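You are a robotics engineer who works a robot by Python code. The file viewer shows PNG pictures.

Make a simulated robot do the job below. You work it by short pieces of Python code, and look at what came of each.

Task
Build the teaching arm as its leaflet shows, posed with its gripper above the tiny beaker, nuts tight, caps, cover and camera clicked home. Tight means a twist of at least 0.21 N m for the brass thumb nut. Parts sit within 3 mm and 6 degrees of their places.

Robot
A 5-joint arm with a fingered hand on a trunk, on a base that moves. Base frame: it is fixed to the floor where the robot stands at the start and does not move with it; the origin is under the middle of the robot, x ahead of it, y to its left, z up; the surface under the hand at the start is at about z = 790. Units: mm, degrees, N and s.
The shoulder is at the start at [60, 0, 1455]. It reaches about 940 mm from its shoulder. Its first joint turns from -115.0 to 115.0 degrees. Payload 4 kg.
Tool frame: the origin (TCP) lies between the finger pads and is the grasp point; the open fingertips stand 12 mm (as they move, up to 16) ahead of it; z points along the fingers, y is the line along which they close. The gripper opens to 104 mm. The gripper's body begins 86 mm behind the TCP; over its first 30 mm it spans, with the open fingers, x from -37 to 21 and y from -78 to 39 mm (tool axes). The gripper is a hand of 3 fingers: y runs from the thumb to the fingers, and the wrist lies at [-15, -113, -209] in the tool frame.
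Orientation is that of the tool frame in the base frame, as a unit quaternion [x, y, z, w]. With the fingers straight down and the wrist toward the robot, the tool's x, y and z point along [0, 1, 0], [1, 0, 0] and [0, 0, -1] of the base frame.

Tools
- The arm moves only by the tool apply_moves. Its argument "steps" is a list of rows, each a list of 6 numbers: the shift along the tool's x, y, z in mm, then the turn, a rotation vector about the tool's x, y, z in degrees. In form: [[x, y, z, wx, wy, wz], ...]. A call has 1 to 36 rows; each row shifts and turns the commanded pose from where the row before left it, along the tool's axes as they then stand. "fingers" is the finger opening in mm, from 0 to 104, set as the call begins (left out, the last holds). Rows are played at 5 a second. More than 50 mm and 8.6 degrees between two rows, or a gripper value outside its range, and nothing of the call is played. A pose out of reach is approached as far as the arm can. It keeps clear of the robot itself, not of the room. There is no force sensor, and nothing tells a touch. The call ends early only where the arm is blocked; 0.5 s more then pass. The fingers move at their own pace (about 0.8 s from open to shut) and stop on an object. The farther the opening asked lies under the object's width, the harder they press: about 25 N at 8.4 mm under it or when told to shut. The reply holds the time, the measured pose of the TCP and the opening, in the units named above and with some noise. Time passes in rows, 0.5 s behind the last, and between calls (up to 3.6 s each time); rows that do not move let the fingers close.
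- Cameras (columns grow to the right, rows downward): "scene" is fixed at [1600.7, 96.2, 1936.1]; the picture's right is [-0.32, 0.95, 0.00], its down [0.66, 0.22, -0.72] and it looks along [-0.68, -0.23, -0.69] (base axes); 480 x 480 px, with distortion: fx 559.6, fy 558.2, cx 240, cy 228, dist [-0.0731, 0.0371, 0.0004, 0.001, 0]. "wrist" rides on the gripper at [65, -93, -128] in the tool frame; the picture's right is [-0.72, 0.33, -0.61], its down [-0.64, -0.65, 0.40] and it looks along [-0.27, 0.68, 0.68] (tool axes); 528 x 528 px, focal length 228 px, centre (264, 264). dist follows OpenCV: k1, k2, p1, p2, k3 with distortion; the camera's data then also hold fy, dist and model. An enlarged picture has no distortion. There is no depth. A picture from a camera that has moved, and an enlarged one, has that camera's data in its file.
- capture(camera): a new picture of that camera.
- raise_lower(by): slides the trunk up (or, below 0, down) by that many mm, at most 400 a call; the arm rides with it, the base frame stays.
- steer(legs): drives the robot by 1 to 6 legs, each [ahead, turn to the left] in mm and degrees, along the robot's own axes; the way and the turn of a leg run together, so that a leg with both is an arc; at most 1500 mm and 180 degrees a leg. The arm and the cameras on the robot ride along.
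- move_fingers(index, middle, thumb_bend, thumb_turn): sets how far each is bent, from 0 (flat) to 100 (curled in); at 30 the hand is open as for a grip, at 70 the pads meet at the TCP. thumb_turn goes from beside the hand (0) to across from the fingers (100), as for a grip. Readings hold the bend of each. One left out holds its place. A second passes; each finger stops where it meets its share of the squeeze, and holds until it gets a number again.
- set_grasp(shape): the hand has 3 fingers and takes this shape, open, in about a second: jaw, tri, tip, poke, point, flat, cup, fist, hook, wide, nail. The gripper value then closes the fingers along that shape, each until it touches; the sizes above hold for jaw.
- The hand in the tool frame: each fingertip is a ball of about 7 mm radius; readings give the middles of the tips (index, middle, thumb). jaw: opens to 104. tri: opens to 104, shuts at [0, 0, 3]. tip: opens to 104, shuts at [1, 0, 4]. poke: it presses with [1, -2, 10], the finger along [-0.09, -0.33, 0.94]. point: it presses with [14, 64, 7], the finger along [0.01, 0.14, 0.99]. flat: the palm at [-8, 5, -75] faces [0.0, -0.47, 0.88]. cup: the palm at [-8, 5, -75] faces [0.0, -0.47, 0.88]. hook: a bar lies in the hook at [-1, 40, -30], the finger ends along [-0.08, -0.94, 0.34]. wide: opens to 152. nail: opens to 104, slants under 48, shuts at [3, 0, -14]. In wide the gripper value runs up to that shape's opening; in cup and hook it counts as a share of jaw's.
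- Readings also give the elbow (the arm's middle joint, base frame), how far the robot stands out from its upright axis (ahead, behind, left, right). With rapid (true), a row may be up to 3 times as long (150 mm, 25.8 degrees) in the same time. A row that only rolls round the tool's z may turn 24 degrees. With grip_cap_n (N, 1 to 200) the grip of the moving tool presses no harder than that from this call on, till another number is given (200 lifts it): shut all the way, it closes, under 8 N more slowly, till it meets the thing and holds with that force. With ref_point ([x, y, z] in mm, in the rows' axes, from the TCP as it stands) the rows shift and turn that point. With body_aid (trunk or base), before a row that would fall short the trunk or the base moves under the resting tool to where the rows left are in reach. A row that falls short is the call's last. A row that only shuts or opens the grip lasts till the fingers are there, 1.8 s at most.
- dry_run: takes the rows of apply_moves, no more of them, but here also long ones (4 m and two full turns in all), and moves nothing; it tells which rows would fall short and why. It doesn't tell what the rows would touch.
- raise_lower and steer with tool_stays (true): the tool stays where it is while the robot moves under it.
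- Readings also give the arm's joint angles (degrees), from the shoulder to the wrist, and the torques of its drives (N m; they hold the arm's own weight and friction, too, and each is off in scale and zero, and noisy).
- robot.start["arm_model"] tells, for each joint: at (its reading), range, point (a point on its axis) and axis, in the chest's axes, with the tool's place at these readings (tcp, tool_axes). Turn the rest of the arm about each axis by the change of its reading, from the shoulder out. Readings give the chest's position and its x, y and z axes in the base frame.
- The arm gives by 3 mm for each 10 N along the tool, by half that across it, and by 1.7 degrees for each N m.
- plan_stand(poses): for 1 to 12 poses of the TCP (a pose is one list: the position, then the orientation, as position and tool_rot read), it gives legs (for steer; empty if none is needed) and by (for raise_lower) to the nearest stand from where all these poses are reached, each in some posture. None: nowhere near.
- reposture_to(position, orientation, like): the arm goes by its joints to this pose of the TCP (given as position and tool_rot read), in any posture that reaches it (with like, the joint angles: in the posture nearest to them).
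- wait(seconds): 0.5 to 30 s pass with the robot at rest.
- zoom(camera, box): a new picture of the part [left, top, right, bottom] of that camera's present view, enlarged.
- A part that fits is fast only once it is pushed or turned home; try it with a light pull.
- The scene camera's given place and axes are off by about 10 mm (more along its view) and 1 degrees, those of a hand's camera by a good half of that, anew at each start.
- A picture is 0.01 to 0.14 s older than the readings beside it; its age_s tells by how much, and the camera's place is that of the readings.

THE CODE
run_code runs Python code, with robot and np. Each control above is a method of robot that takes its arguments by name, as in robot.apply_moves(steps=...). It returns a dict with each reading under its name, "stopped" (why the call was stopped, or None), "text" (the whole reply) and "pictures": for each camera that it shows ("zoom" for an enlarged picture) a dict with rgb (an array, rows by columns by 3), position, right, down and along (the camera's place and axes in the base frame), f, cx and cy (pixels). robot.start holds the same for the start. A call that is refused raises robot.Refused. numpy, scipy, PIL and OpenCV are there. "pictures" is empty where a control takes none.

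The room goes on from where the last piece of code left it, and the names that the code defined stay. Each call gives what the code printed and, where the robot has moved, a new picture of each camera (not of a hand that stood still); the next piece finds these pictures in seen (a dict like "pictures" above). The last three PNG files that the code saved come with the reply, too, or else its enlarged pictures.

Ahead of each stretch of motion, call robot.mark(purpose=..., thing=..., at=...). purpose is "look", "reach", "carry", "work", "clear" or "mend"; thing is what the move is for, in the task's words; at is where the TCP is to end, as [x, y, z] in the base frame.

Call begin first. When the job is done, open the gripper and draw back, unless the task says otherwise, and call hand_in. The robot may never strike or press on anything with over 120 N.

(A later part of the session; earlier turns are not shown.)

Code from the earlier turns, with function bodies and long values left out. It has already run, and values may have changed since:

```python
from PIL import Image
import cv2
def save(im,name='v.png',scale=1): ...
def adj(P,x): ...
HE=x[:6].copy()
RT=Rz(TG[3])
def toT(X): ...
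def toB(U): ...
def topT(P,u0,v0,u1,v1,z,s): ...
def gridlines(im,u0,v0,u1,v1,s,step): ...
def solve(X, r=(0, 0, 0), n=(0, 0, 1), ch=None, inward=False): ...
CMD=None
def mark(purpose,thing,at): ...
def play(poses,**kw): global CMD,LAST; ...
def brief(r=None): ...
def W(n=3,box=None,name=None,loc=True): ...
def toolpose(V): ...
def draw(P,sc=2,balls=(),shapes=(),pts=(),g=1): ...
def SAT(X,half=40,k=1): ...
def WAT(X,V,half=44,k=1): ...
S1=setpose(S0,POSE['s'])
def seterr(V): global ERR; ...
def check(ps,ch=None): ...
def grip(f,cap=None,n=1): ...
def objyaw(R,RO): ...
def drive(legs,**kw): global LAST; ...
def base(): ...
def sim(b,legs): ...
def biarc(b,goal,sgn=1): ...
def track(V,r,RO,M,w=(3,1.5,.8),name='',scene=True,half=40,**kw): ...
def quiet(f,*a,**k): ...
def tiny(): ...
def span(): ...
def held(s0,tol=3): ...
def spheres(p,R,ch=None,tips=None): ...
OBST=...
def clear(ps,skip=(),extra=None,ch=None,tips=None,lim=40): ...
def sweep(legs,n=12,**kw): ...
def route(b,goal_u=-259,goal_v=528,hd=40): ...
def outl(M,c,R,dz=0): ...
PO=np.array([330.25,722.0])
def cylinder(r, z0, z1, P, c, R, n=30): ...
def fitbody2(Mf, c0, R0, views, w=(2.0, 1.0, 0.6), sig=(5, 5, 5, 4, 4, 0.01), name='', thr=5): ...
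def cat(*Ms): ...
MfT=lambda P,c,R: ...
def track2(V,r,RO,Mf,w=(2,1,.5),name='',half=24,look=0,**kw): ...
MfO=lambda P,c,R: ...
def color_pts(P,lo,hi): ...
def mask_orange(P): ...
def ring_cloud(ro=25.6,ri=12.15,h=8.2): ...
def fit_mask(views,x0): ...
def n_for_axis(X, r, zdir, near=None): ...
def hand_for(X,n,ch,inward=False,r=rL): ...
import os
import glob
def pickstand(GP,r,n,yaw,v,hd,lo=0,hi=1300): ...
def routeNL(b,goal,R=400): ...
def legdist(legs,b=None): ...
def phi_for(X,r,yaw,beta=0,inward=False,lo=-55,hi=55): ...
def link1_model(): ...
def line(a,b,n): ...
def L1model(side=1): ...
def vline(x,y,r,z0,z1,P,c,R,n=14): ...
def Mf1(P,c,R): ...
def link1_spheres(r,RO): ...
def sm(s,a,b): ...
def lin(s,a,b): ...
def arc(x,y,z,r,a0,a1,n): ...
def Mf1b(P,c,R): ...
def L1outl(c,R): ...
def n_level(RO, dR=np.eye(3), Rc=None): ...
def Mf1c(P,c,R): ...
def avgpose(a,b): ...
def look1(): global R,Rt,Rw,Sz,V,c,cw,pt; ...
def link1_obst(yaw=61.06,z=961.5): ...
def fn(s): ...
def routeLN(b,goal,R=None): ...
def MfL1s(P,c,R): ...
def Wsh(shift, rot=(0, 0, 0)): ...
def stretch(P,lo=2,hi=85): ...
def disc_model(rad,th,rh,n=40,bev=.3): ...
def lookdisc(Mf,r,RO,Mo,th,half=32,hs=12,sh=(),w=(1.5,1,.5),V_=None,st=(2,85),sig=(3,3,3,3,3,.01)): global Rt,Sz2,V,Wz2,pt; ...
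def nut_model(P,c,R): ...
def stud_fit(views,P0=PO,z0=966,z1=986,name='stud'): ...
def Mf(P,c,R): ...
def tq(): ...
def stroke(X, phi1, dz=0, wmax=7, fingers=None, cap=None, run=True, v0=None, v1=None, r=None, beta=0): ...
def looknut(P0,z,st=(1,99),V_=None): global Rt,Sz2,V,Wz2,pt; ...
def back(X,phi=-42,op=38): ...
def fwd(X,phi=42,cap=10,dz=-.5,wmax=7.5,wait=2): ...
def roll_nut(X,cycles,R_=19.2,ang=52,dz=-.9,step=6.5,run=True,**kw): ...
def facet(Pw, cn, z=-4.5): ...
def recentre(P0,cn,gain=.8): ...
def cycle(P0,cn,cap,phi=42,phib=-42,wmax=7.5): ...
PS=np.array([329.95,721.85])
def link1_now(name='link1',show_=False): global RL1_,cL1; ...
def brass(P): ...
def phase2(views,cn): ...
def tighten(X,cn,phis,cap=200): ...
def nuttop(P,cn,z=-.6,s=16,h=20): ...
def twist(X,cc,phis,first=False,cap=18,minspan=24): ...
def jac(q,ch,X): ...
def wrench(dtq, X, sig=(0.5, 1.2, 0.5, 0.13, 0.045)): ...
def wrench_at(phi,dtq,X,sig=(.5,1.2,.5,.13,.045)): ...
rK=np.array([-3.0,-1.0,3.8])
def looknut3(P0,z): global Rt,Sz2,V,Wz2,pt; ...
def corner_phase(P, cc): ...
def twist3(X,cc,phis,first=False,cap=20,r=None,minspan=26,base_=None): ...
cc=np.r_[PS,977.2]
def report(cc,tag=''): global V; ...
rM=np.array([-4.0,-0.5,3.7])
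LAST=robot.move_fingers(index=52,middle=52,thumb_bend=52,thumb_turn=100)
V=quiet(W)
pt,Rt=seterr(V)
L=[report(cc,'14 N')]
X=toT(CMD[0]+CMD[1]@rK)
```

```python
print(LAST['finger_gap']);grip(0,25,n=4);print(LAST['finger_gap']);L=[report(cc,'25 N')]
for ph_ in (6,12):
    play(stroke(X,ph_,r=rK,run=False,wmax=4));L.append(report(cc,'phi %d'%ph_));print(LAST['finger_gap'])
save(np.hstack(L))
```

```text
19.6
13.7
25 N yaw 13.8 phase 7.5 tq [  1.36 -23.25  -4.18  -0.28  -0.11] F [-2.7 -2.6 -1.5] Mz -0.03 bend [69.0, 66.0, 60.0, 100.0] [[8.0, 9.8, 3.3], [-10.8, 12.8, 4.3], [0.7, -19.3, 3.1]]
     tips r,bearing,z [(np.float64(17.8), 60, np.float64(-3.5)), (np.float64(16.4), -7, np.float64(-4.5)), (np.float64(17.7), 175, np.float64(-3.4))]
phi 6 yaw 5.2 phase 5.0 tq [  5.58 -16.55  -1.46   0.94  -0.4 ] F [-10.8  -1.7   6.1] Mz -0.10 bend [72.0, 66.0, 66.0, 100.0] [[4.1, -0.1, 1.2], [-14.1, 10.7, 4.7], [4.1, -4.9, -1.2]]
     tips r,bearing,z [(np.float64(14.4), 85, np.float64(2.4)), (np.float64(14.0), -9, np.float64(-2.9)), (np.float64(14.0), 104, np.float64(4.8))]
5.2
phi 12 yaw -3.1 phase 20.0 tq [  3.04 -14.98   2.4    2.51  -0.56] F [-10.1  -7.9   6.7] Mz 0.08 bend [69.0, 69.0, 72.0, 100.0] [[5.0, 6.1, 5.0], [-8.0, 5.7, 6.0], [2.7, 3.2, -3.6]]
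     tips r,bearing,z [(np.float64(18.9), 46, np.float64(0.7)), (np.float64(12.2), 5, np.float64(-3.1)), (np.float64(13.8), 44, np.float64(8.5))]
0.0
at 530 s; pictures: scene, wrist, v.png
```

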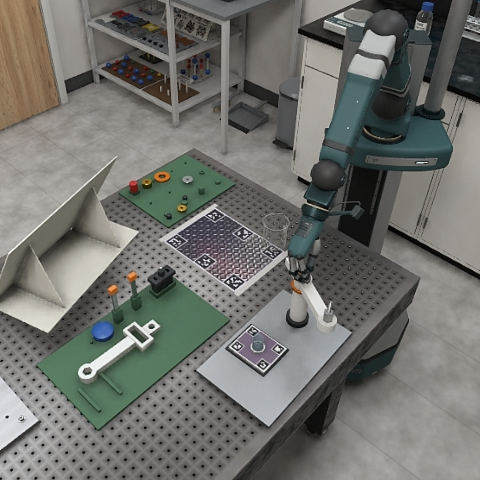

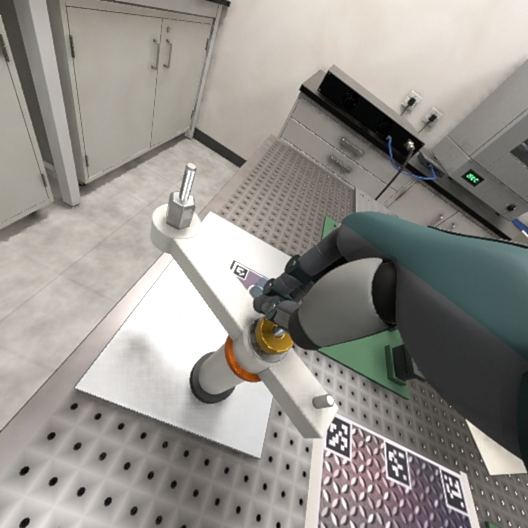

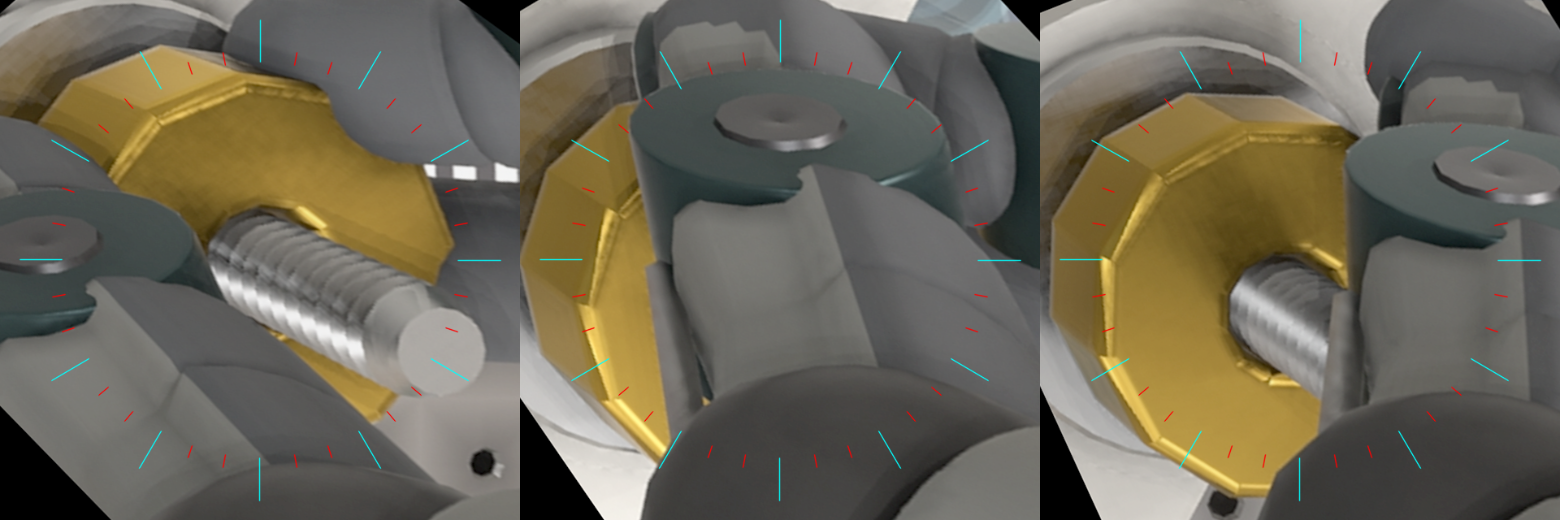

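```python
mark('mend','brass thumb nut',toB([*PO,980]))
grip(46,8,n=3);brief()
V=W();pt,Rt=seterr(V)
Wz2=stretch(WAT(toB(cc),V,56,2),1,99);Sz2=stretch(SAT(toB(cc),18,2),1,99)
cs=stud_fit([Wz2,Sz2],PS,981,988)
a=draw(Wz2,1.5,(),[('c',[*PS,977.2,13.6]),('c',[*PS,990.8,3])],g=.8)[:790,:790]
Sb=SAT(toB([400,720,830]),95,2)
b=draw(Sb,1.65,(),[('c',[470,707.6,849,14.5]),('c',[*PS,803,25])],g=.8)[:790,:790]
save(np.hstack([a,b]))
```

```text
t 532 T [332.53 727.94 978.2 ] gap 46.5 q [ 28.6  30.4 109.    1.8  20. ] yawT -2.9 tips [[6.2, 30.1, 4.8], [-11.2, 30.3, 3.7], [1.1, -30.9, 3.4]] bend [52.0, 52.0, 52.0, 100.0]
   meas-cmd (T) [-2.51  2.94  6.56] rot [0.23 0.09 0.17] tq [ -0.37 -23.86  -4.96  -0.57   0.02]
locate n 98 rms 0.20 shift(T) [-2.57 -1.77 -0.83] rot [ 0.02 -0.01 -0.08]
true T [331.52 724.53 977.94] ERR(T) [-3.53 -0.48  6.3 ] rot err(T) [ 0.38 -0.1   0.06]
stud c [329.15 721.05 988.  ] yaw 0.00 tilt(u,v) [ 0. -0.] inl 53 / 65 med 0.14
at 532 s; pictures: scene, wrist, v.png
```

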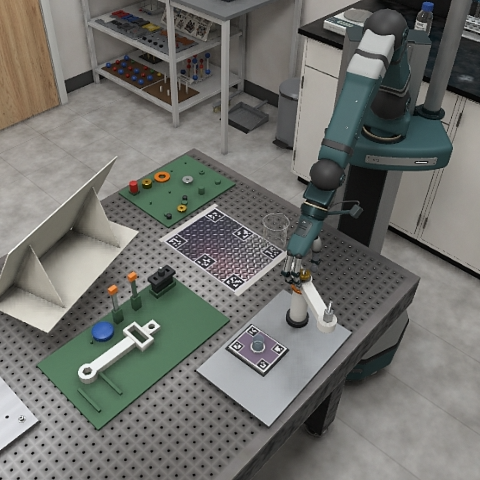

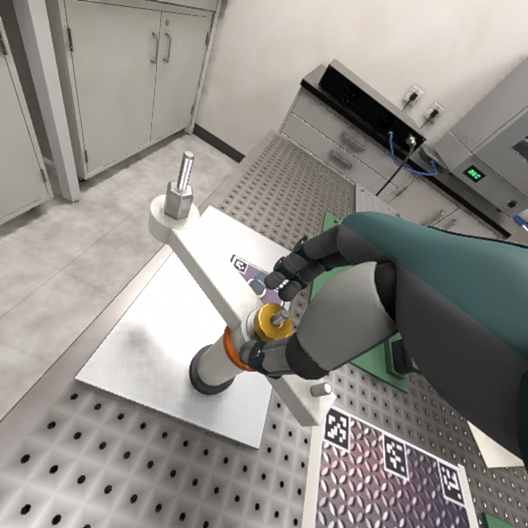

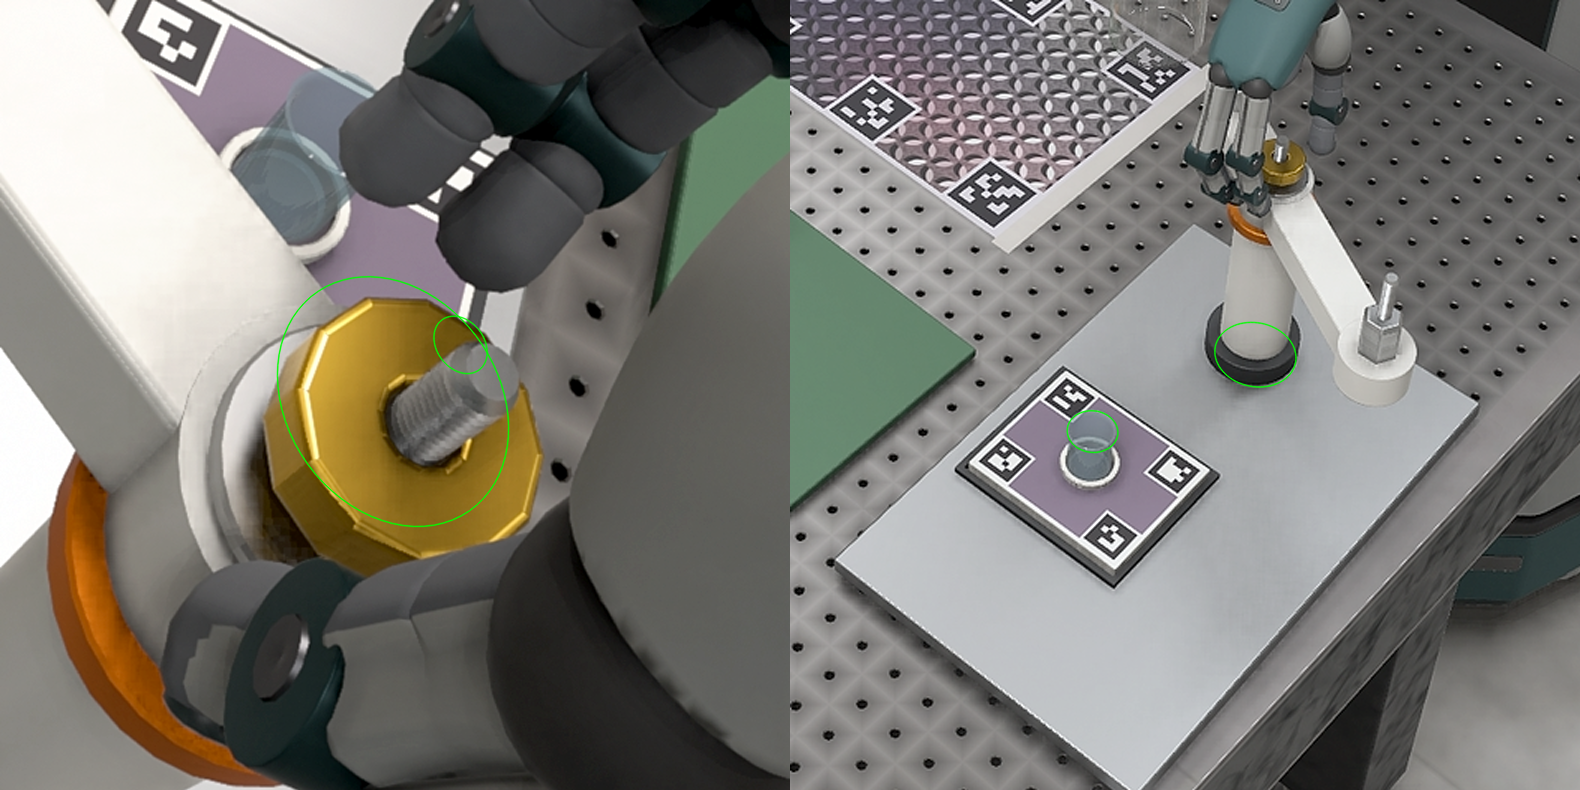

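```python
c0=np.r_[328.5,718.5,977.2]
Wz2=stretch(WAT(toB(c0),V,44,3),1,99);Sz2=stretch(SAT(toB(c0),14,3),1,99)
cs=stud_fit([Wz2,Sz2],c0[:2],981,988)
c,R=fitbody2(nut_model,np.r_[cs[:2],977.2],np.eye(3),[Wz2,Sz2],w=(2,1,.5),sig=(1,1,3,1,1,.01),name='nut',thr=3)
cc=np.r_[c[:2],977.2]
Pz=WAT(toB(cc),V,32,3);print('phase',corner_phase(Pz,cc))
a=nuttop(Pz,cc,s=19)
Sb=SAT(toB([400,720,803]),95,3)
b=gridlines(topT(Sb,240,600,560,900,803,2.533),240,600,560,900,2.533,20)
import pickle
old=[k for k in ('S1','Sb','Sp') if k in globals()];print(old,[S1['rgb'].shape])
save(np.hstack([a[:759,:759],b[:759]]))
```

```text
stud c [329.25 717.65 988.  ] yaw -0.00 tilt(u,v) [ 0. -0.] inl 93 / 96 med 0.06
nut c [328.79 717.75 977.41] yaw -0.01 tilt(u,v) [-0.33 -2.32] inl 135 / 202 med 0.19
phase 13.5
['S1', 'Sb', 'Sp'] [(480, 480, 3)]
at 532 s; pictures: v.png
```

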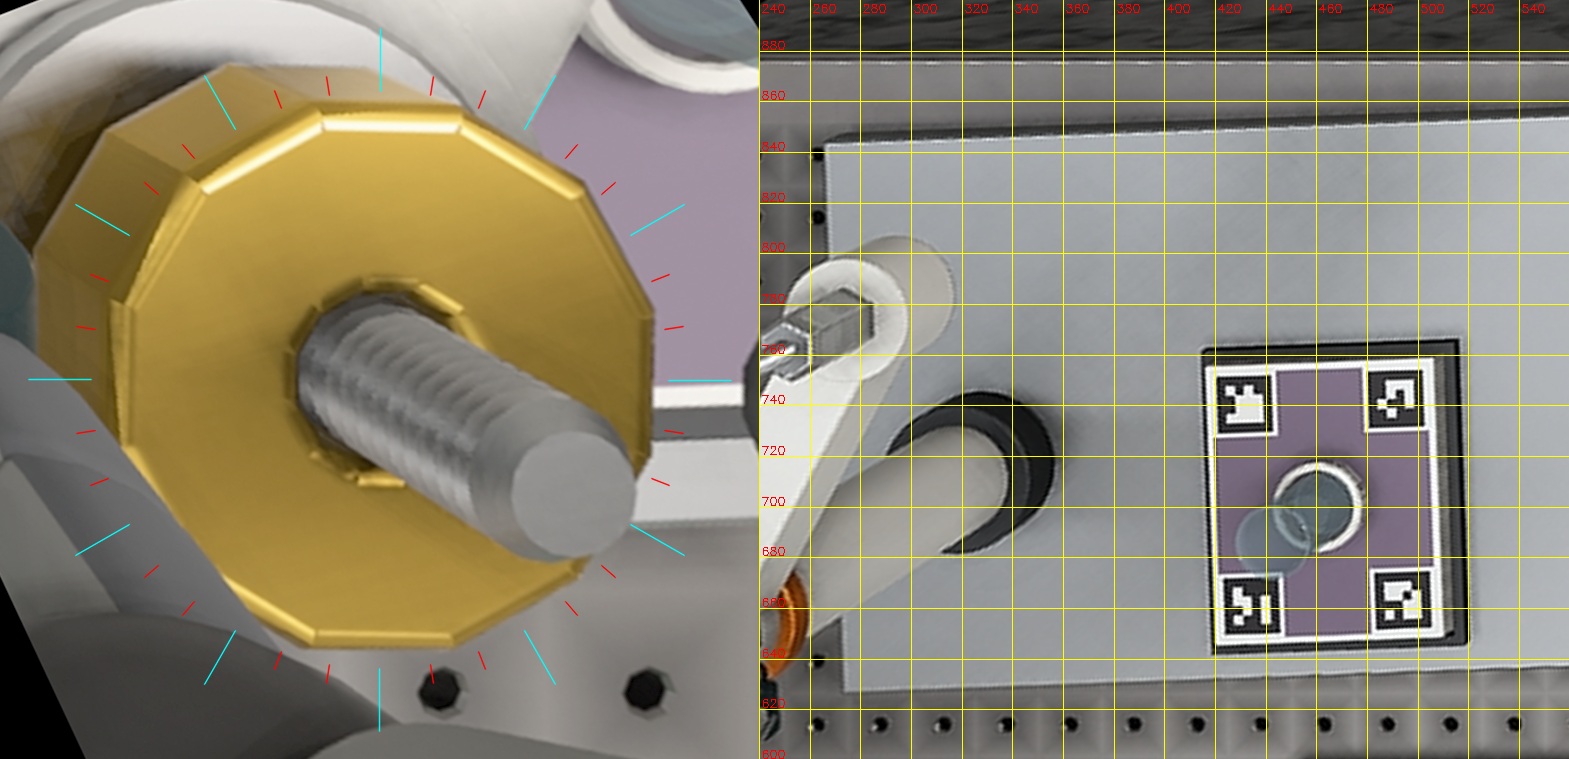

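```python
PO_old=np.array(PO);PO=np.array([329.15,717.7]);PS=PO.copy();cc=np.r_[PS,977.2];YP=2.15
for k in ('post','stud','tube','ring','w1'): OBST[k]=(*PO,*OBST[k][2:])
link1_obst(60.3,960.4)
rM=np.array([-4.5,-1.2,3.8])
X=toT(CMD[0]+CMD[1]@rM)+(np.r_[PS,971.9]-toT(pt+Rt@rM))
ps=stroke(X,-9,r=rM,run=False,wmax=6);check(ps);play(ps)
LAST=robot.move_fingers(index=22,middle=57,thumb_bend=56,thumb_turn=100)
a=report(cc,'open');pt,Rt=toolpose(V);print(toT(pt+Rt@rM))
b=draw(WAT(toB(cc),V,60,2),1,g=.7)[:520,:520];save(np.hstack([a,b]))
```

```text
rows 7 q range [ 26.93  31.52 106.32   1.38 -14.74] [ 28.76  32.02 108.46   4.65  19.66] ok
open yaw 26.2 phase 15.5 tq [ -0.06 -23.76  -4.95  -0.63  -0.03] F [-0.3 -1.3 -2. ] Mz 0.01 bend [37.0, 56.0, 54.0, 100.0] [[6.1, 51.6, 2.6], [-11.3, 26.2, 4.3], [0.4, -27.2, 2.8]]
     tips r,bearing,z [(np.float64(52.9), 37, np.float64(-5.9)), (np.float64(27.6), 10, np.float64(-5.1)), (np.float64(27.2), -163, np.float64(-5.7))]
[328.72 716.71 971.41]
at 535 s; pictures: scene, wrist, v.png
```

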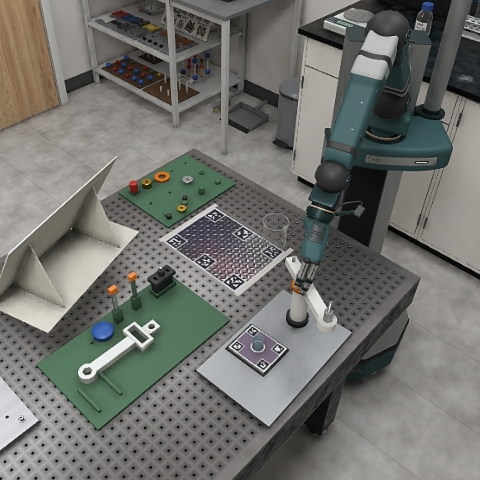

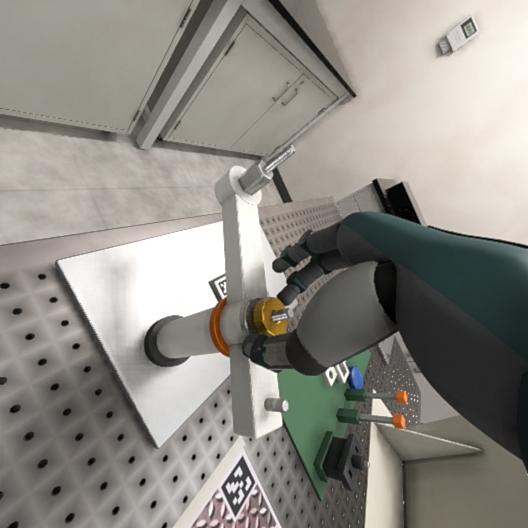

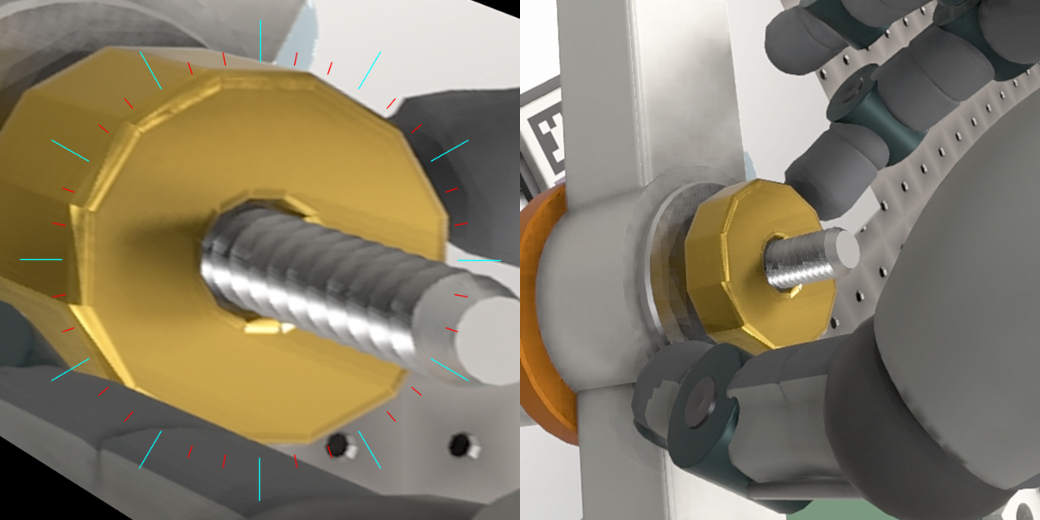

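```python
mark('work','brass thumb nut',toB([*PO,976]))
X=X+[.3,.4,.2];play([CMD,solve(toB(X),rM,CMD[1].T@[0,0,-1.])],grip_cap_n=25)
LAST=robot.move_fingers(middle=67,thumb_bend=67)
L=[report(cc,'closed')]
play(stroke(X,-2,r=rM,run=False,wmax=5));L.append(report(cc,'phi -2'))
save(np.hstack(L))
```

```text
closed yaw 26.2 phase 24.0 tq [ -3.34 -21.65  -4.72  -0.89   0.14] F [5.  3.5 2.1] Mz 0.09 bend [24.0, 66.0, 66.0, 100.0] [[7.4, 66.9, -0.5], [-11.1, 11.5, 4.8], [-0.4, -17.3, 3.3]]
     tips r,bearing,z [(np.float64(67.4), 34, np.float64(-1.2)), (np.float64(15.2), -16, np.float64(-4.0)), (np.float64(17.4), -156, np.float64(-4.3))]
phi -2 yaw 16.5 phase 20.5 tq [ -5.78 -19.53  -4.61  -0.59   0.55] F [10.   2.8  4.3] Mz -0.21 bend [24.0, 66.0, 66.0, 100.0] [[7.4, 66.9, -0.5], [-11.5, 12.8, 4.9], [-2.3, -18.6, 4.2]]
     tips r,bearing,z [(np.float64(67.4), 25, np.float64(-0.0)), (np.float64(15.4), -19, np.float64(-5.0)), (np.float64(18.9), -164, np.float64(-4.8))]
at 538 s; pictures: scene, wrist, v.png
```

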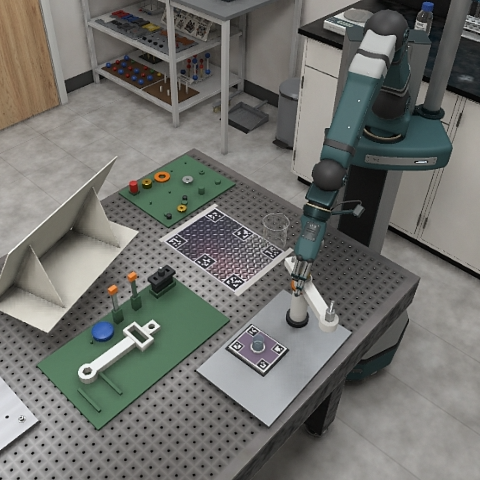

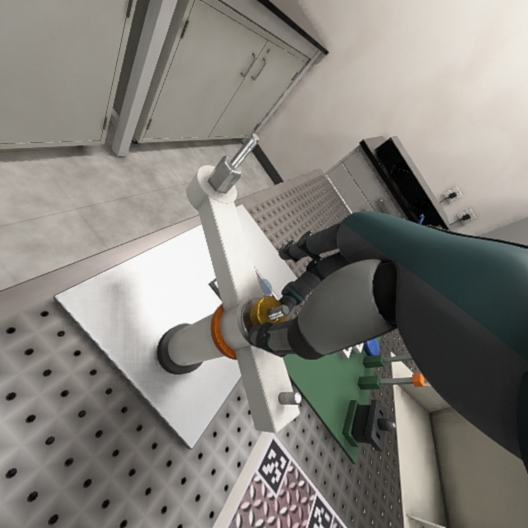

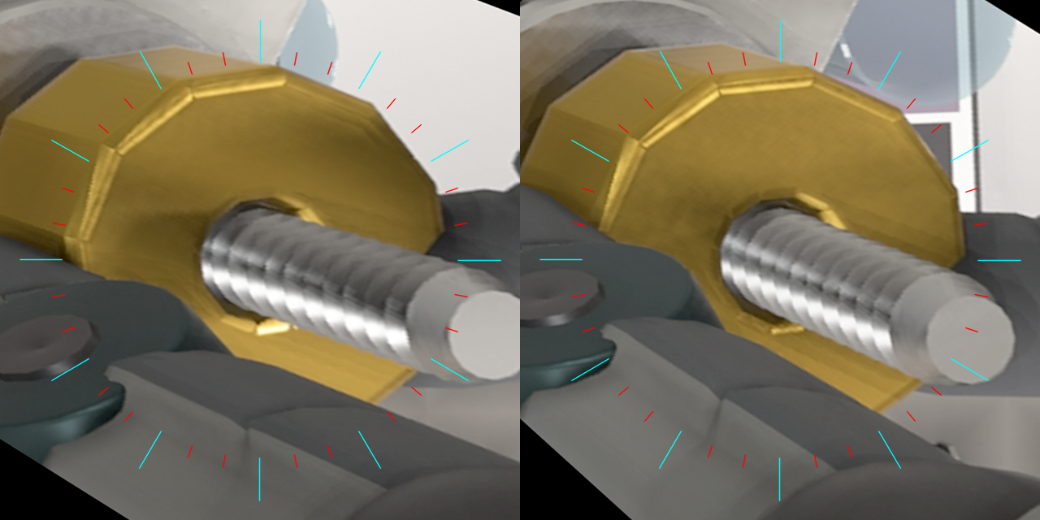

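```python
Pz=WAT(toB(cc),V,30,8)
im=topT(Pz,cc[0]-16,cc[1]-16,cc[0]+16,cc[1]+16,cc[2],24).astype(np.float32)
g=im[...,0]+im[...,1];hp=cv2.GaussianBlur(g,(0,0),2)/(cv2.GaussianBlur(g,(0,0),14)+1)-1
save(np.hstack([im.astype(np.uint8),np.dstack([np.clip(128+hp*4000,0,255).astype(np.uint8)]*3)]))
fs=sorted(glob.glob('pics/*'),key=lambda f:int(os.path.basename(f).split('_')[0]));print(len(fs),fs[-4:])
```

```text
4414 ['pics/2325_zoom.json', 'pics/2325_zoom.png', 'pics/2326_zoom.json', 'pics/2326_zoom.png']
at 538 s; pictures: v.png
```

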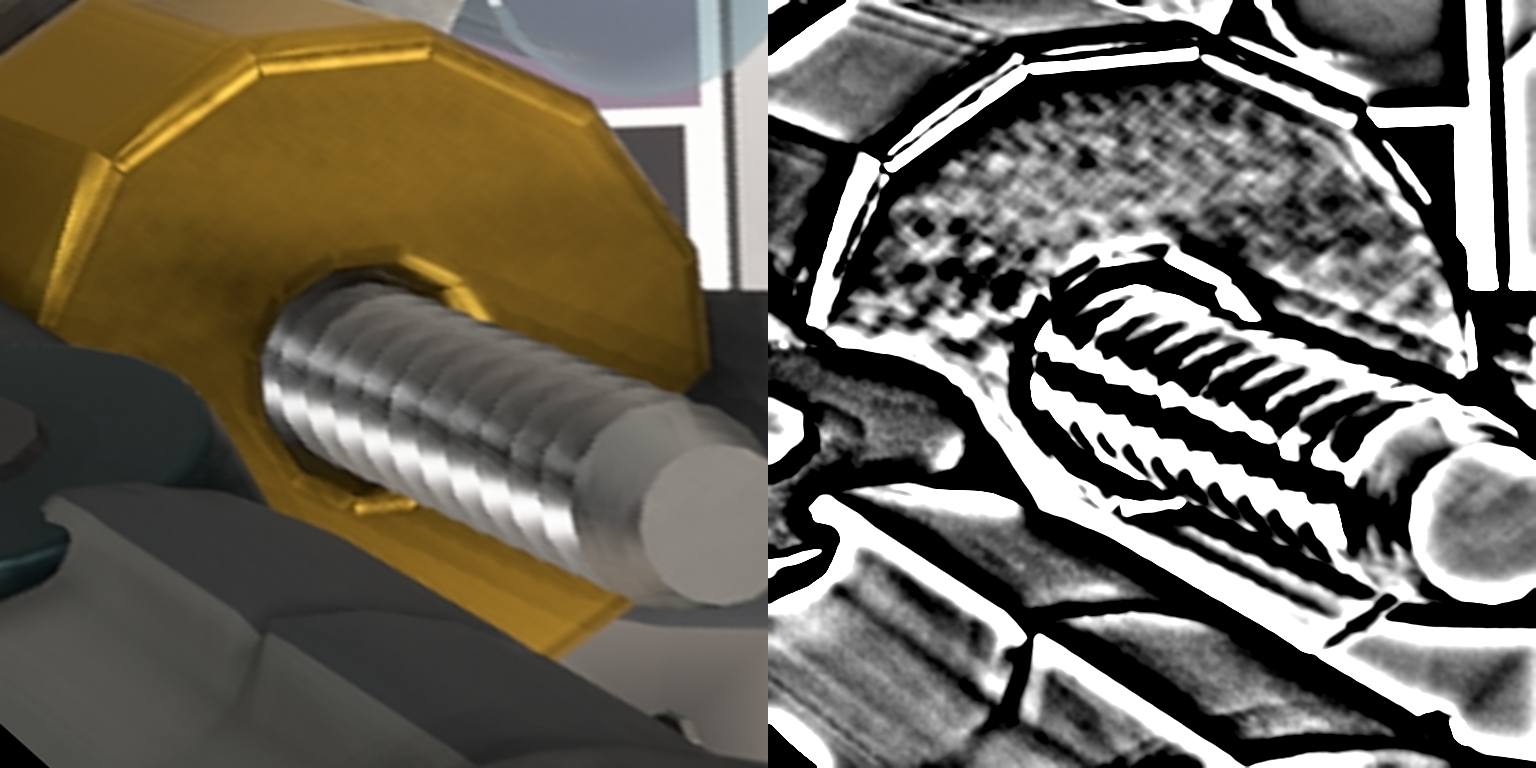

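```python
import json
js=[f for f in fs if f.endswith('zoom.json')]
print(open(js[-1]).read()[:600])
def hatch(P,cc,s=16,h=20,ret=False):
    im=topT(P,cc[0]-h,cc[1]-h,cc[0]+h,cc[1]+h,cc[2],s).astype(np.float32);g=np.log(im[...,0]+im[...,1]+20)
    B=((im[...,0]+im[...,1]-2*im[...,2])/(im[...,0]+im[...,1]+20)>.5)
    hp=cv2.GaussianBlur(g,(0,0),1.2)-cv2.GaussianBlur(g,(0,0),5);e=cv2.GaussianBlur(hp**2,(0,0),4)**.5
    yy,xx=np.mgrid[:g.shape[0],:g.shape[1]];rr=np.hypot(xx/s-h,yy/s-h)
    m=B&(e<.012)&(rr<13)&(rr>5.5);m=cv2.erode(m.astype(np.uint8),np.ones((9,9),np.uint8));w=cv2.GaussianBlur(m.astype(np.float32),(0,0),4)*m
    F=np.abs(np.fft.fftshift(np.fft.fft2(hp*w)))**2;n=F.shape[0];fy,fx=(np.mgrid[:n,:n]-n//2)/n*s;fr=np.hypot(fx,fy);an=np.arctan2(-fy,fx)
    k=(fr>.7)&(fr<2.2);z=(F[k]*fr[k]**2*np.exp(4j*an[k])).sum()/(F[k]*fr[k]**2).sum()
    return round(np.degrees(np.angle(z))/4%90,1),round(abs(z),2),int(m.sum()/s/s)
print(hatch(Pz,cc))
tiny()
```

```text
{"position": [602.6, 57.9, 1103.0], "right": [0.2382, -0.7315, 0.6389], "down": [-0.7251, -0.5715, -0.384], "along": [0.6461, -0.3718, -0.6665], "f": 2004.7, "cx": 182.2, "cy": -181.3, "age_s": 0.042}
(np.float64(51.3), np.float64(0.3), 93)
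at 538 s; pictures: none.png
```

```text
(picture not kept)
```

```python
groups=[]
for f in js[-900:]:
    d=json.load(open(f))
    if d['position'][2]>1500 or not(1300<d['f']<2100): continue
    key=(tuple(np.round(d['position'],0)),round(d['f']),round(d['cx']),round(d['cy']))
    idx=int(os.path.basename(f).split('_')[0])
    if groups and groups[-1][0][1:]==key[1:] and idx-groups[-1][2][-1]<=1: groups[-1][2].append(idx)
    else: groups.append((key,d,[idx]))
ims=[]
for key,d,ix in groups:
    if ix[0]<1750: continue
    P={k:np.array(v,float) if isinstance(v,list) else v for k,v in d.items()}
    P['rgb']=np.mean([np.array(Image.open('pics/%03d_zoom.png'%i))[...,:3] for i in ix],0).astype(np.float32);P=adj(P,HE)
    if abs(P['f']-1881)>5 and abs(P['f']-2004)>5: continue
    c_=np.array([332.2,724,978]) if ix[0]<2230 else np.array([331.5,720,978])
    hh=hatch(P,c_);print(ix,'cam bearing %.0f'%np.degrees(np.arctan2(*(toT(P['position'])-c_)[1::-1])),hh)
tiny()
```

```text
code170:5: RuntimeWarning: invalid value encountered in log
  im=topT(P,cc[0]-h,cc[1]-h,cc[0]+h,cc[1]+h,cc[2],s).astype(np.float32);g=np.log(im[...,0]+im[...,1]+20)
code170:11: RuntimeWarning: invalid value encountered in scalar divide
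  k=(fr>.7)&(fr<2.2);z=(F[k]*fr[k]**2*np.exp(4j*an[k])).sum()/(F[k]*fr[k]**2).sum()
[1860, 1861, 1862] cam bearing 161 (np.float64(nan), np.float64(nan), 88)
[1876, 1877] cam bearing 154 (np.float64(nan), np.float64(nan), 105)
[1888, 1889] cam bearing 153 (np.float64(10.9), np.float64(0.34), 156)
[1900, 1901] cam bearing 160 (np.float64(85.9), np.float64(0.32), 110)
[1937, 1938] cam bearing 165 (np.float64(nan), np.float64(nan), 97)
[1949, 1950] cam bearing 152 (np.float64(nan), np.float64(nan), 139)
[1969, 1970] cam bearing 153 (np.float64(nan), np.float64(nan), 212)
[1989, 1990] cam bearing 169 (np.float64(77.9), np.float64(0.38), 217)
[2002, 2003] cam bearing 162 (np.float64(nan), np.float64(nan), 75)
[2014, 2015] cam bearing 155 (np.float64(nan), np.float64(nan), 38)
[2042, 2043] cam bearing 156 (np.float64(nan), np.float64(nan), 69)
[2067, 2068] cam bearing 161 (np.float64(nan), np.float64(nan), 240)
[2082, 2083] cam bearing 160 (np.float64(nan), np.float64(nan), 85)
[2097, 2098] cam bearing 160 (np.float64(nan), np.float64(nan), 32)
[2109, 2110] cam bearing 157 (np.float64(nan), np.float64(nan), 88)
[2121, 2122] cam bearing 153 (np.float64(nan), np.float64(nan), 1)
[2159, 2160] cam bearing 165 (np.float64(73.9), np.float64(0.38), 242)
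[2171, 2172] cam bearing 165 (np.float64(71.2), np.float64(0.4), 168)
[2184, 2185] cam bearing 165 (np.float64(72.1), np.float64(0.42), 163)
[2196, 2197] cam bearing 159 (np.float64(60.2), np.float64(0.35), 133)
[2208, 2209] cam bearing 155 (np.float64(nan), np.float64(nan), 77)
[2221, 2222] cam bearing 155 (np.float64(42.1), np.float64(0.32), 52)
[2233, 2234] cam bearing 148 (np.float64(nan), np.float64(nan), 11)
[2245, 2246] cam bearing 145 (np.float64(nan), np.float64(nan), 132)
[2271, 2272, 2273] cam bearing 149 (np.float64(nan), np.float64(nan), 258)
[2288, 2289] cam bearing 161 (np.float64(nan), np.float64(nan), 247)
[2304, 2305] cam bearing 162 (np.float64(nan), np.float64(nan), 108)
[2316, 2317] cam bearing 157 (np.float64(nan), np.float64(nan), 97)
[2319, 2320, 2321, 2322, 2323, 2324, 2325, 2326] cam bearing 157 (np.float64(nan), np.float64(nan), 93)
at 538 s; pictures: none.png
```

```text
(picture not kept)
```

```python
def hatchprof(P,cc,s=16,h=20):
    im=np.clip(topT(P,cc[0]-h,cc[1]-h,cc[0]+h,cc[1]+h,cc[2],s).astype(np.float32),0,255);g=np.log(im[...,0]+im[...,1]+20)
    B=((im[...,0]+im[...,1]-2*im[...,2])/(im[...,0]+im[...,1]+20)>.5)
    hp=cv2.GaussianBlur(g,(0,0),1.2)-cv2.GaussianBlur(g,(0,0),5);e=cv2.GaussianBlur(hp**2,(0,0),4)**.5
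    yy,xx=np.mgrid[:g.shape[0],:g.shape[1]];rr=np.hypot(xx/s-h,yy/s-h)
    m=B&(e<.011)&(rr<13)&(rr>5.5);m=cv2.erode(m.astype(np.uint8),np.ones((9,9),np.uint8));w=cv2.GaussianBlur(m.astype(np.float32),(0,0),4)*m
    F=np.abs(np.fft.fftshift(np.fft.fft2(hp*w)))**2;n=F.shape[0];fy,fx=(np.mgrid[:n,:n]-n//2)/n*s;fr=np.hypot(fx,fy)
    Fv=cv2.GaussianBlur((F*fr**2).astype(np.float32),(0,0),1.2)[n//2-110:n//2+110,n//2-110:n//2+110]
    return hp*w,np.clip(Fv/np.percentile(Fv,99.5)*255,0,255).astype(np.uint8)
T=[];HP={}
for key,d,ix in groups:
    if ix[0]<1850: continue
    P={k:np.array(v,float) if isinstance(v,list) else v for k,v in d.items()}
    if abs(P['f']-1881)>5 and abs(P['f']-2004)>5: continue
    P['rgb']=np.mean([np.array(Image.open('pics/%03d_zoom.png'%i))[...,:3] for i in ix],0).astype(np.float32);P=adj(P,HE)
    c_=np.array([332.2,724,978]) if ix[0]<2230 else np.array([331.5,720,978])
    hp,F=hatchprof(P,c_);HP[ix[0]]=hp;F=np.dstack([F]*3).copy();cv2.putText(F,str(ix[0]),(2,16),0,.55,(255,255,0),1);T.append(F)
while len(T)%7: T.append(0*T[0])
save(np.vstack([np.hstack(T[i:i+7]) for i in range(0,len(T),7)]))
```

```text
at 538 s; pictures: v.png
```

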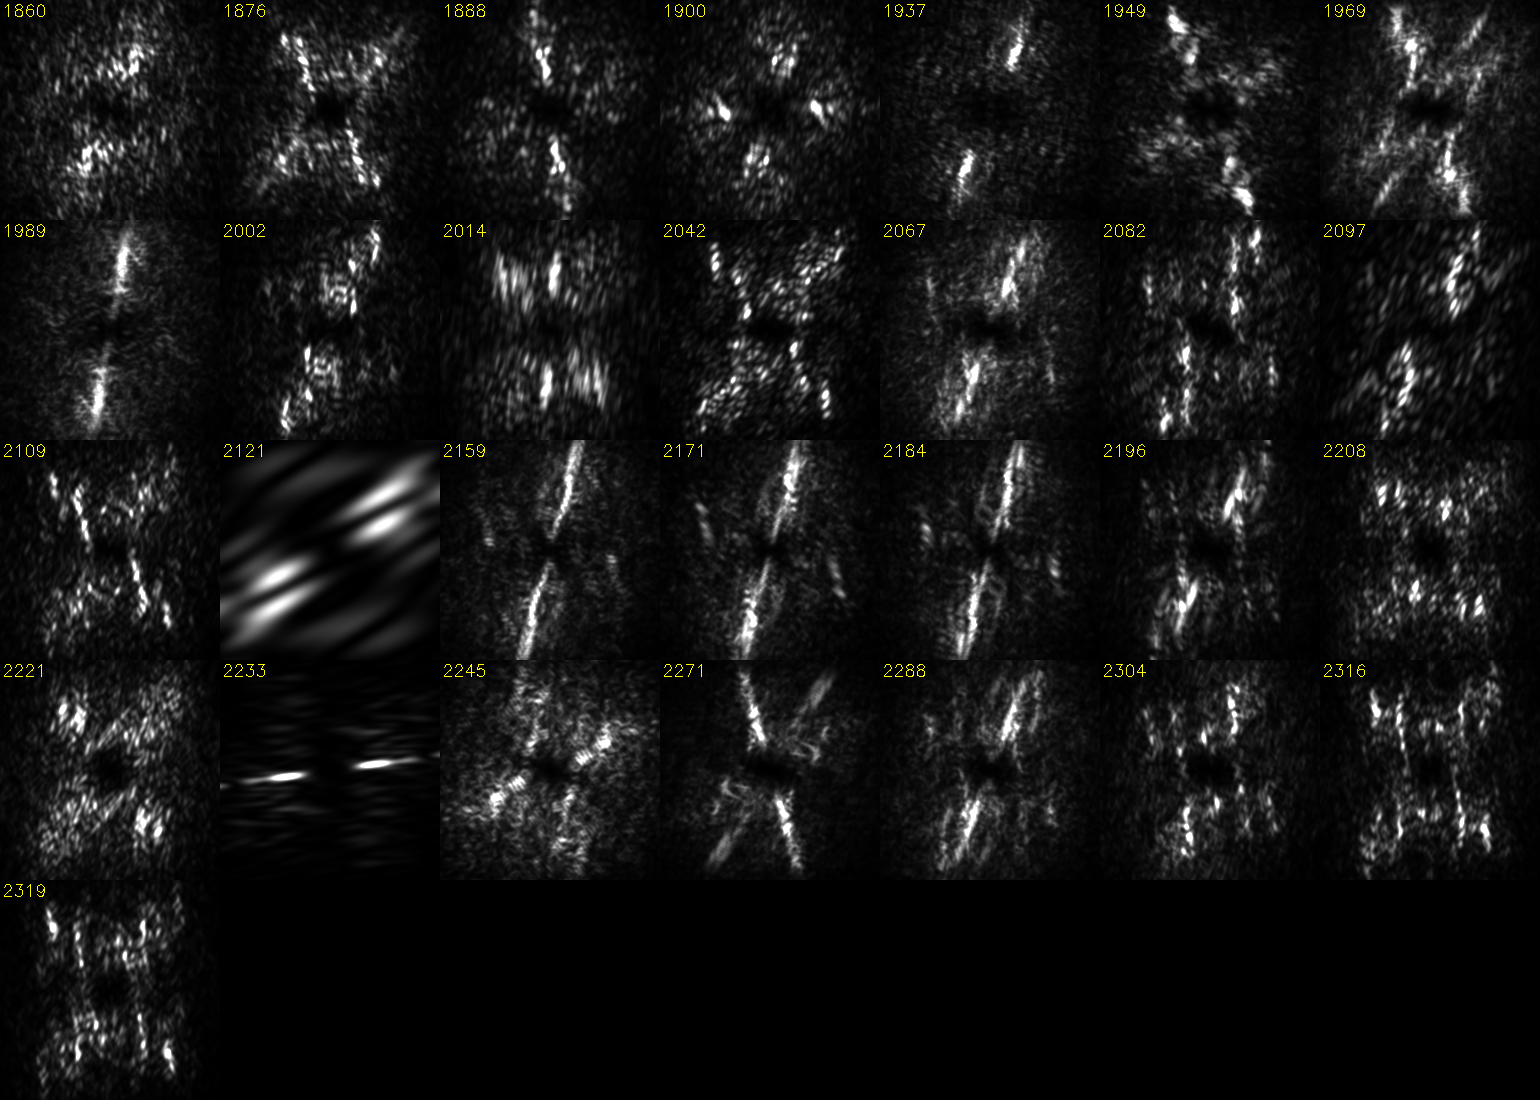

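```python
def lat(d):
    x=RT.T@CMD[1][:,0];x[2]=0;return d*x/np.linalg.norm(x)
L=[]
X=X+lat(-2.5);play(stroke(X,0,r=rM,run=False,wmax=1.5));L.append(report(cc,'shift'))
X=X+lat(-1.5);play(stroke(X,4,r=rM,run=False,wmax=3));L.append(report(cc,'phi 4'))
save(np.hstack(L))
```

```text
shift yaw 13.4 phase 18.5 tq [ -3.35 -23.04  -5.62  -1.1    0.35] F [5.7 2.1 0.2] Mz -0.14 bend [24.0, 66.0, 66.0, 100.0] [[7.4, 66.9, -0.5], [-11.5, 12.8, 4.9], [-2.3, -18.6, 4.2]]
     tips r,bearing,z [(np.float64(68.4), 20, np.float64(0.3)), (np.float64(17.5), -25, np.float64(-5.1)), (np.float64(17.7), -161, np.float64(-4.5))]
phi 4 yaw 7.5 phase 16.0 tq [ -1.93 -23.28  -7.1   -1.88   0.24] F [3.7 5.9 1.4] Mz -0.06 bend [24.0, 67.0, 66.0, 100.0] [[7.4, 66.9, -0.5], [-10.9, 10.8, 4.4], [0.3, -16.7, 4.0]]
     tips r,bearing,z [(np.float64(66.5), 12, np.float64(0.7)), (np.float64(17.0), -45, np.float64(-5.5)), (np.float64(17.4), -164, np.float64(-4.4))]
at 541 s; pictures: scene, wrist, v.png
```

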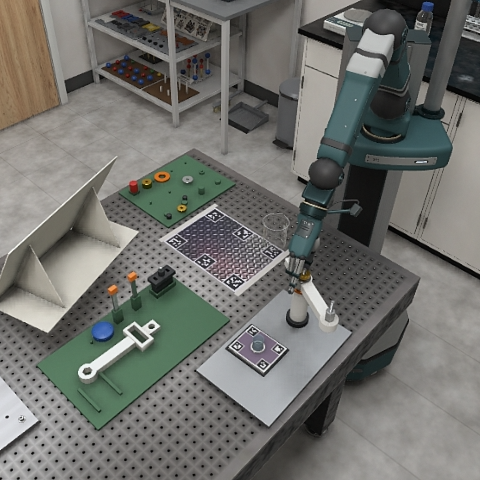

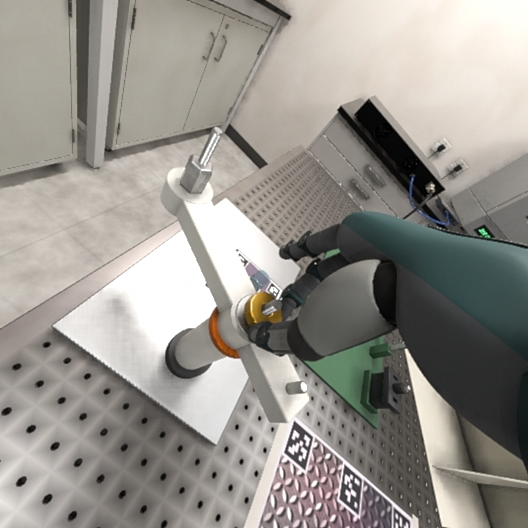

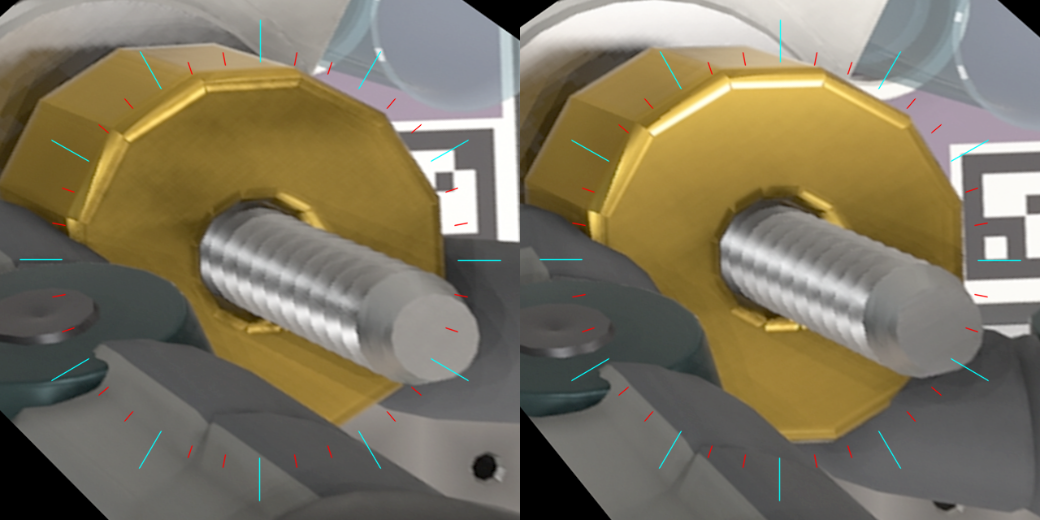

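```python
LAST=robot.move_fingers(middle=56,thumb_bend=55)
V=quiet(W);pt,Rt=toolpose(V)
rM=np.array([-5.5,-1.0,3.8])
X=toT(CMD[0]+CMD[1]@rM)+(np.r_[PS,972.2]-toT(pt+Rt@rM))
play(stroke(X,-10,r=rM,run=False,wmax=6),grip_cap_n=15)
L=[report(cc,'open')];pt,Rt=toolpose(V);print(toT(pt+Rt@rM))
LAST=robot.move_fingers(middle=67,thumb_bend=67)
L.append(report(cc,'closed'))
play(stroke(X,-3,r=rM,run=False,wmax=5));L.append(report(cc,'phi -3'))
save(np.hstack(L))
```

```text
open yaw 27.7 phase 17.5 tq [  0.13 -23.12  -4.89  -0.62  -0.03] F [-0.5 -0.9 -0.9] Mz -0.00 bend [22.0, 56.0, 49.0, 100.0] [[6.7, 68.6, -1.8], [-11.1, 25.7, 4.7], [-0.1, -28.6, 2.1]]
     tips r,bearing,z [(np.float64(71.0), 39, np.float64(-1.7)), (np.float64(27.4), 17, np.float64(-5.2)), (np.float64(28.1), -165, np.float64(-4.7))]
[329.13 718.11 971.83]
closed yaw 27.7 phase 26.0 tq [ -4.51 -20.31  -4.9   -0.51   0.28] F [7.3 2.8 1.5] Mz 0.01 bend [22.0, 66.0, 67.0, 100.0] [[6.7, 68.6, -1.8], [-11.8, 11.9, 5.1], [-0.2, -14.4, 3.3]]
     tips r,bearing,z [(np.float64(69.5), 36, np.float64(0.4)), (np.float64(15.2), -10, np.float64(-3.5)), (np.float64(14.5), -162, np.float64(-3.9))]
phi -3 yaw 18.0 phase 3.0 tq [ -0.57 -18.73  -3.66  -0.15   0.04] F [0.9 0.8 5.3] Mz -0.04 bend [22.0, 65.0, 67.0, 100.0] [[6.7, 68.6, -1.8], [-10.2, 13.4, 3.7], [1.7, -15.8, 4.1]]
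     tips r,bearing,z [(np.float64(70.1), 28, np.float64(2.8)), (np.float64(14.6), -1, np.float64(-2.2)), (np.float64(17.0), 173, np.float64(-3.4))]
at 547 s; pictures: scene, wrist, v.png
```

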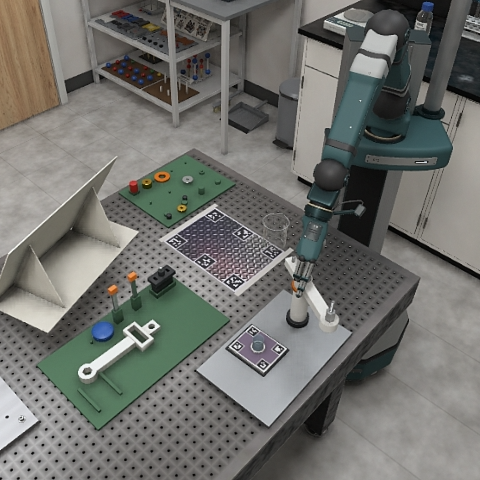

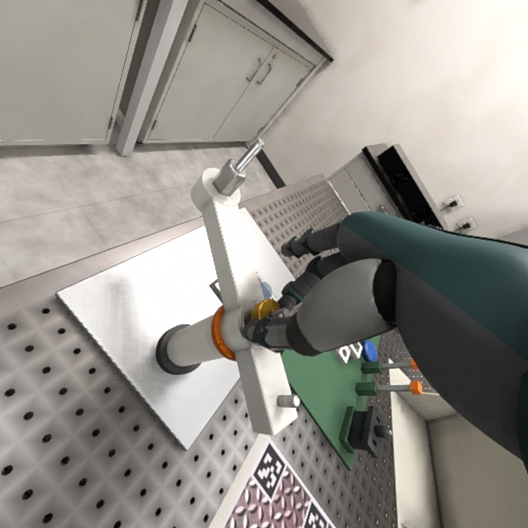

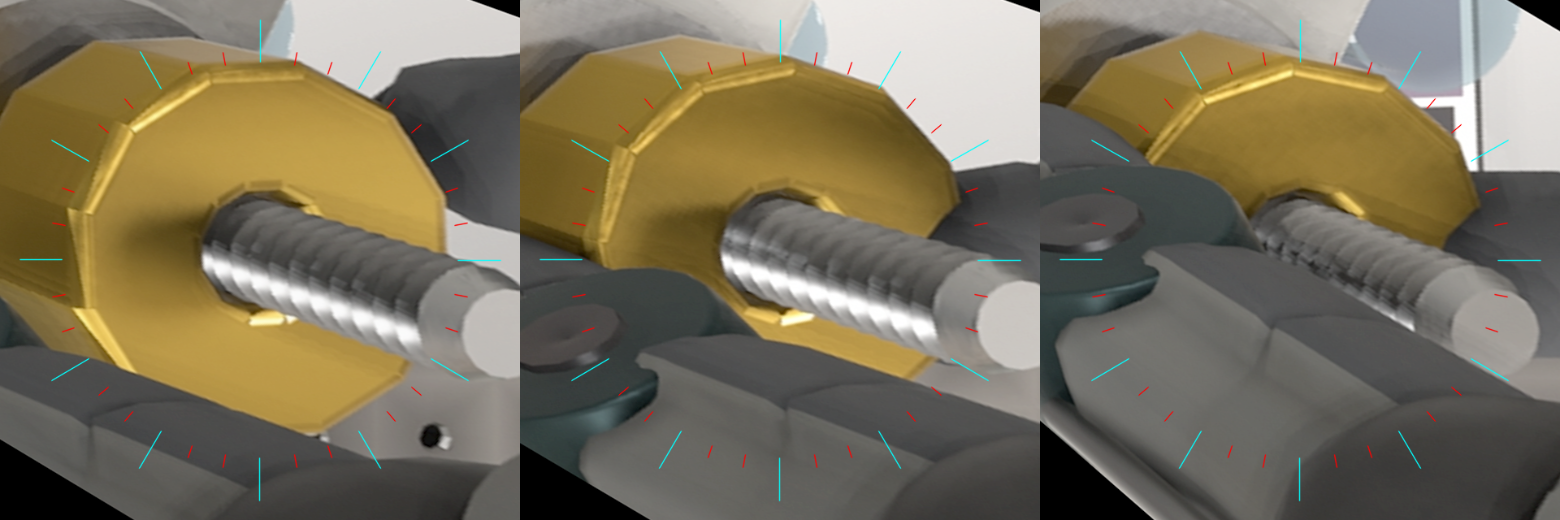

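```python
mark('look','brass thumb nut',toB([*PO,976]))
LAST=robot.move_fingers(thumb_bend=50)
PS=np.array([329.15,718.4]);cc=np.r_[PS,977.2]
L=[report(cc,'middle alone')]
pt,Rt=toolpose(V);print(toT(pt+Rt@rM),LAST['text'][:400])
tp=[pt+Rt@np.array(t) for t in LAST['fingertips']]
a=draw(WAT(toB(cc+[6,0,0]),V,40,3),1.5,[(t,7) for t in tp],g=.6)[:790,:790];b=draw(SAT(toB(cc+[6,0,0]),14,3),1.65,[(t,7) for t in tp],g=.6)[:790,:790]
save(np.hstack([a,b]))
```

```text
middle alone yaw 18.0 phase 3.5 tq [ -0.64 -22.41  -3.32   0.14   0.  ] F [ 0.9 -4.2 -0.9] Mz 0.01 bend [22.0, 67.0, 47.0, 100.0] [[6.7, 68.6, -1.8], [-11.8, 10.5, 4.3], [0.0, -37.2, 3.1]]
     tips r,bearing,z [(np.float64(71.4), 28, np.float64(0.6)), (np.float64(14.2), -12, np.float64(-5.0)), (np.float64(35.7), -170, np.float64(-4.7))]
[330.15 717.99 972.32] clock: 548.1
position: [689.8, -18.1, 975.3]
tool_rot: [0.739, 0.673, -0.017, 0.019]
finger_gap: 91.1
shape: fingers
bend: [22.0, 67.0, 47.0, 100.0]
fingertips: [[6.7, 68.6, -1.8], [-11.8, 10.5, 4.3], [0.0, -37.2, 3.1]]
joint angles: [27.2, 30.9, 0.0, 107.0, 0.0, 4.7, -4.8]
joint torques: [-0.64, -22.41, -0.62, -3.32, 0.01, 0.14, 0.0]
elbow: [313.3, 32.9, 1423.5]
trunk travel left (down, up): [-66
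at 548 s; pictures: scene, wrist, v.png
```

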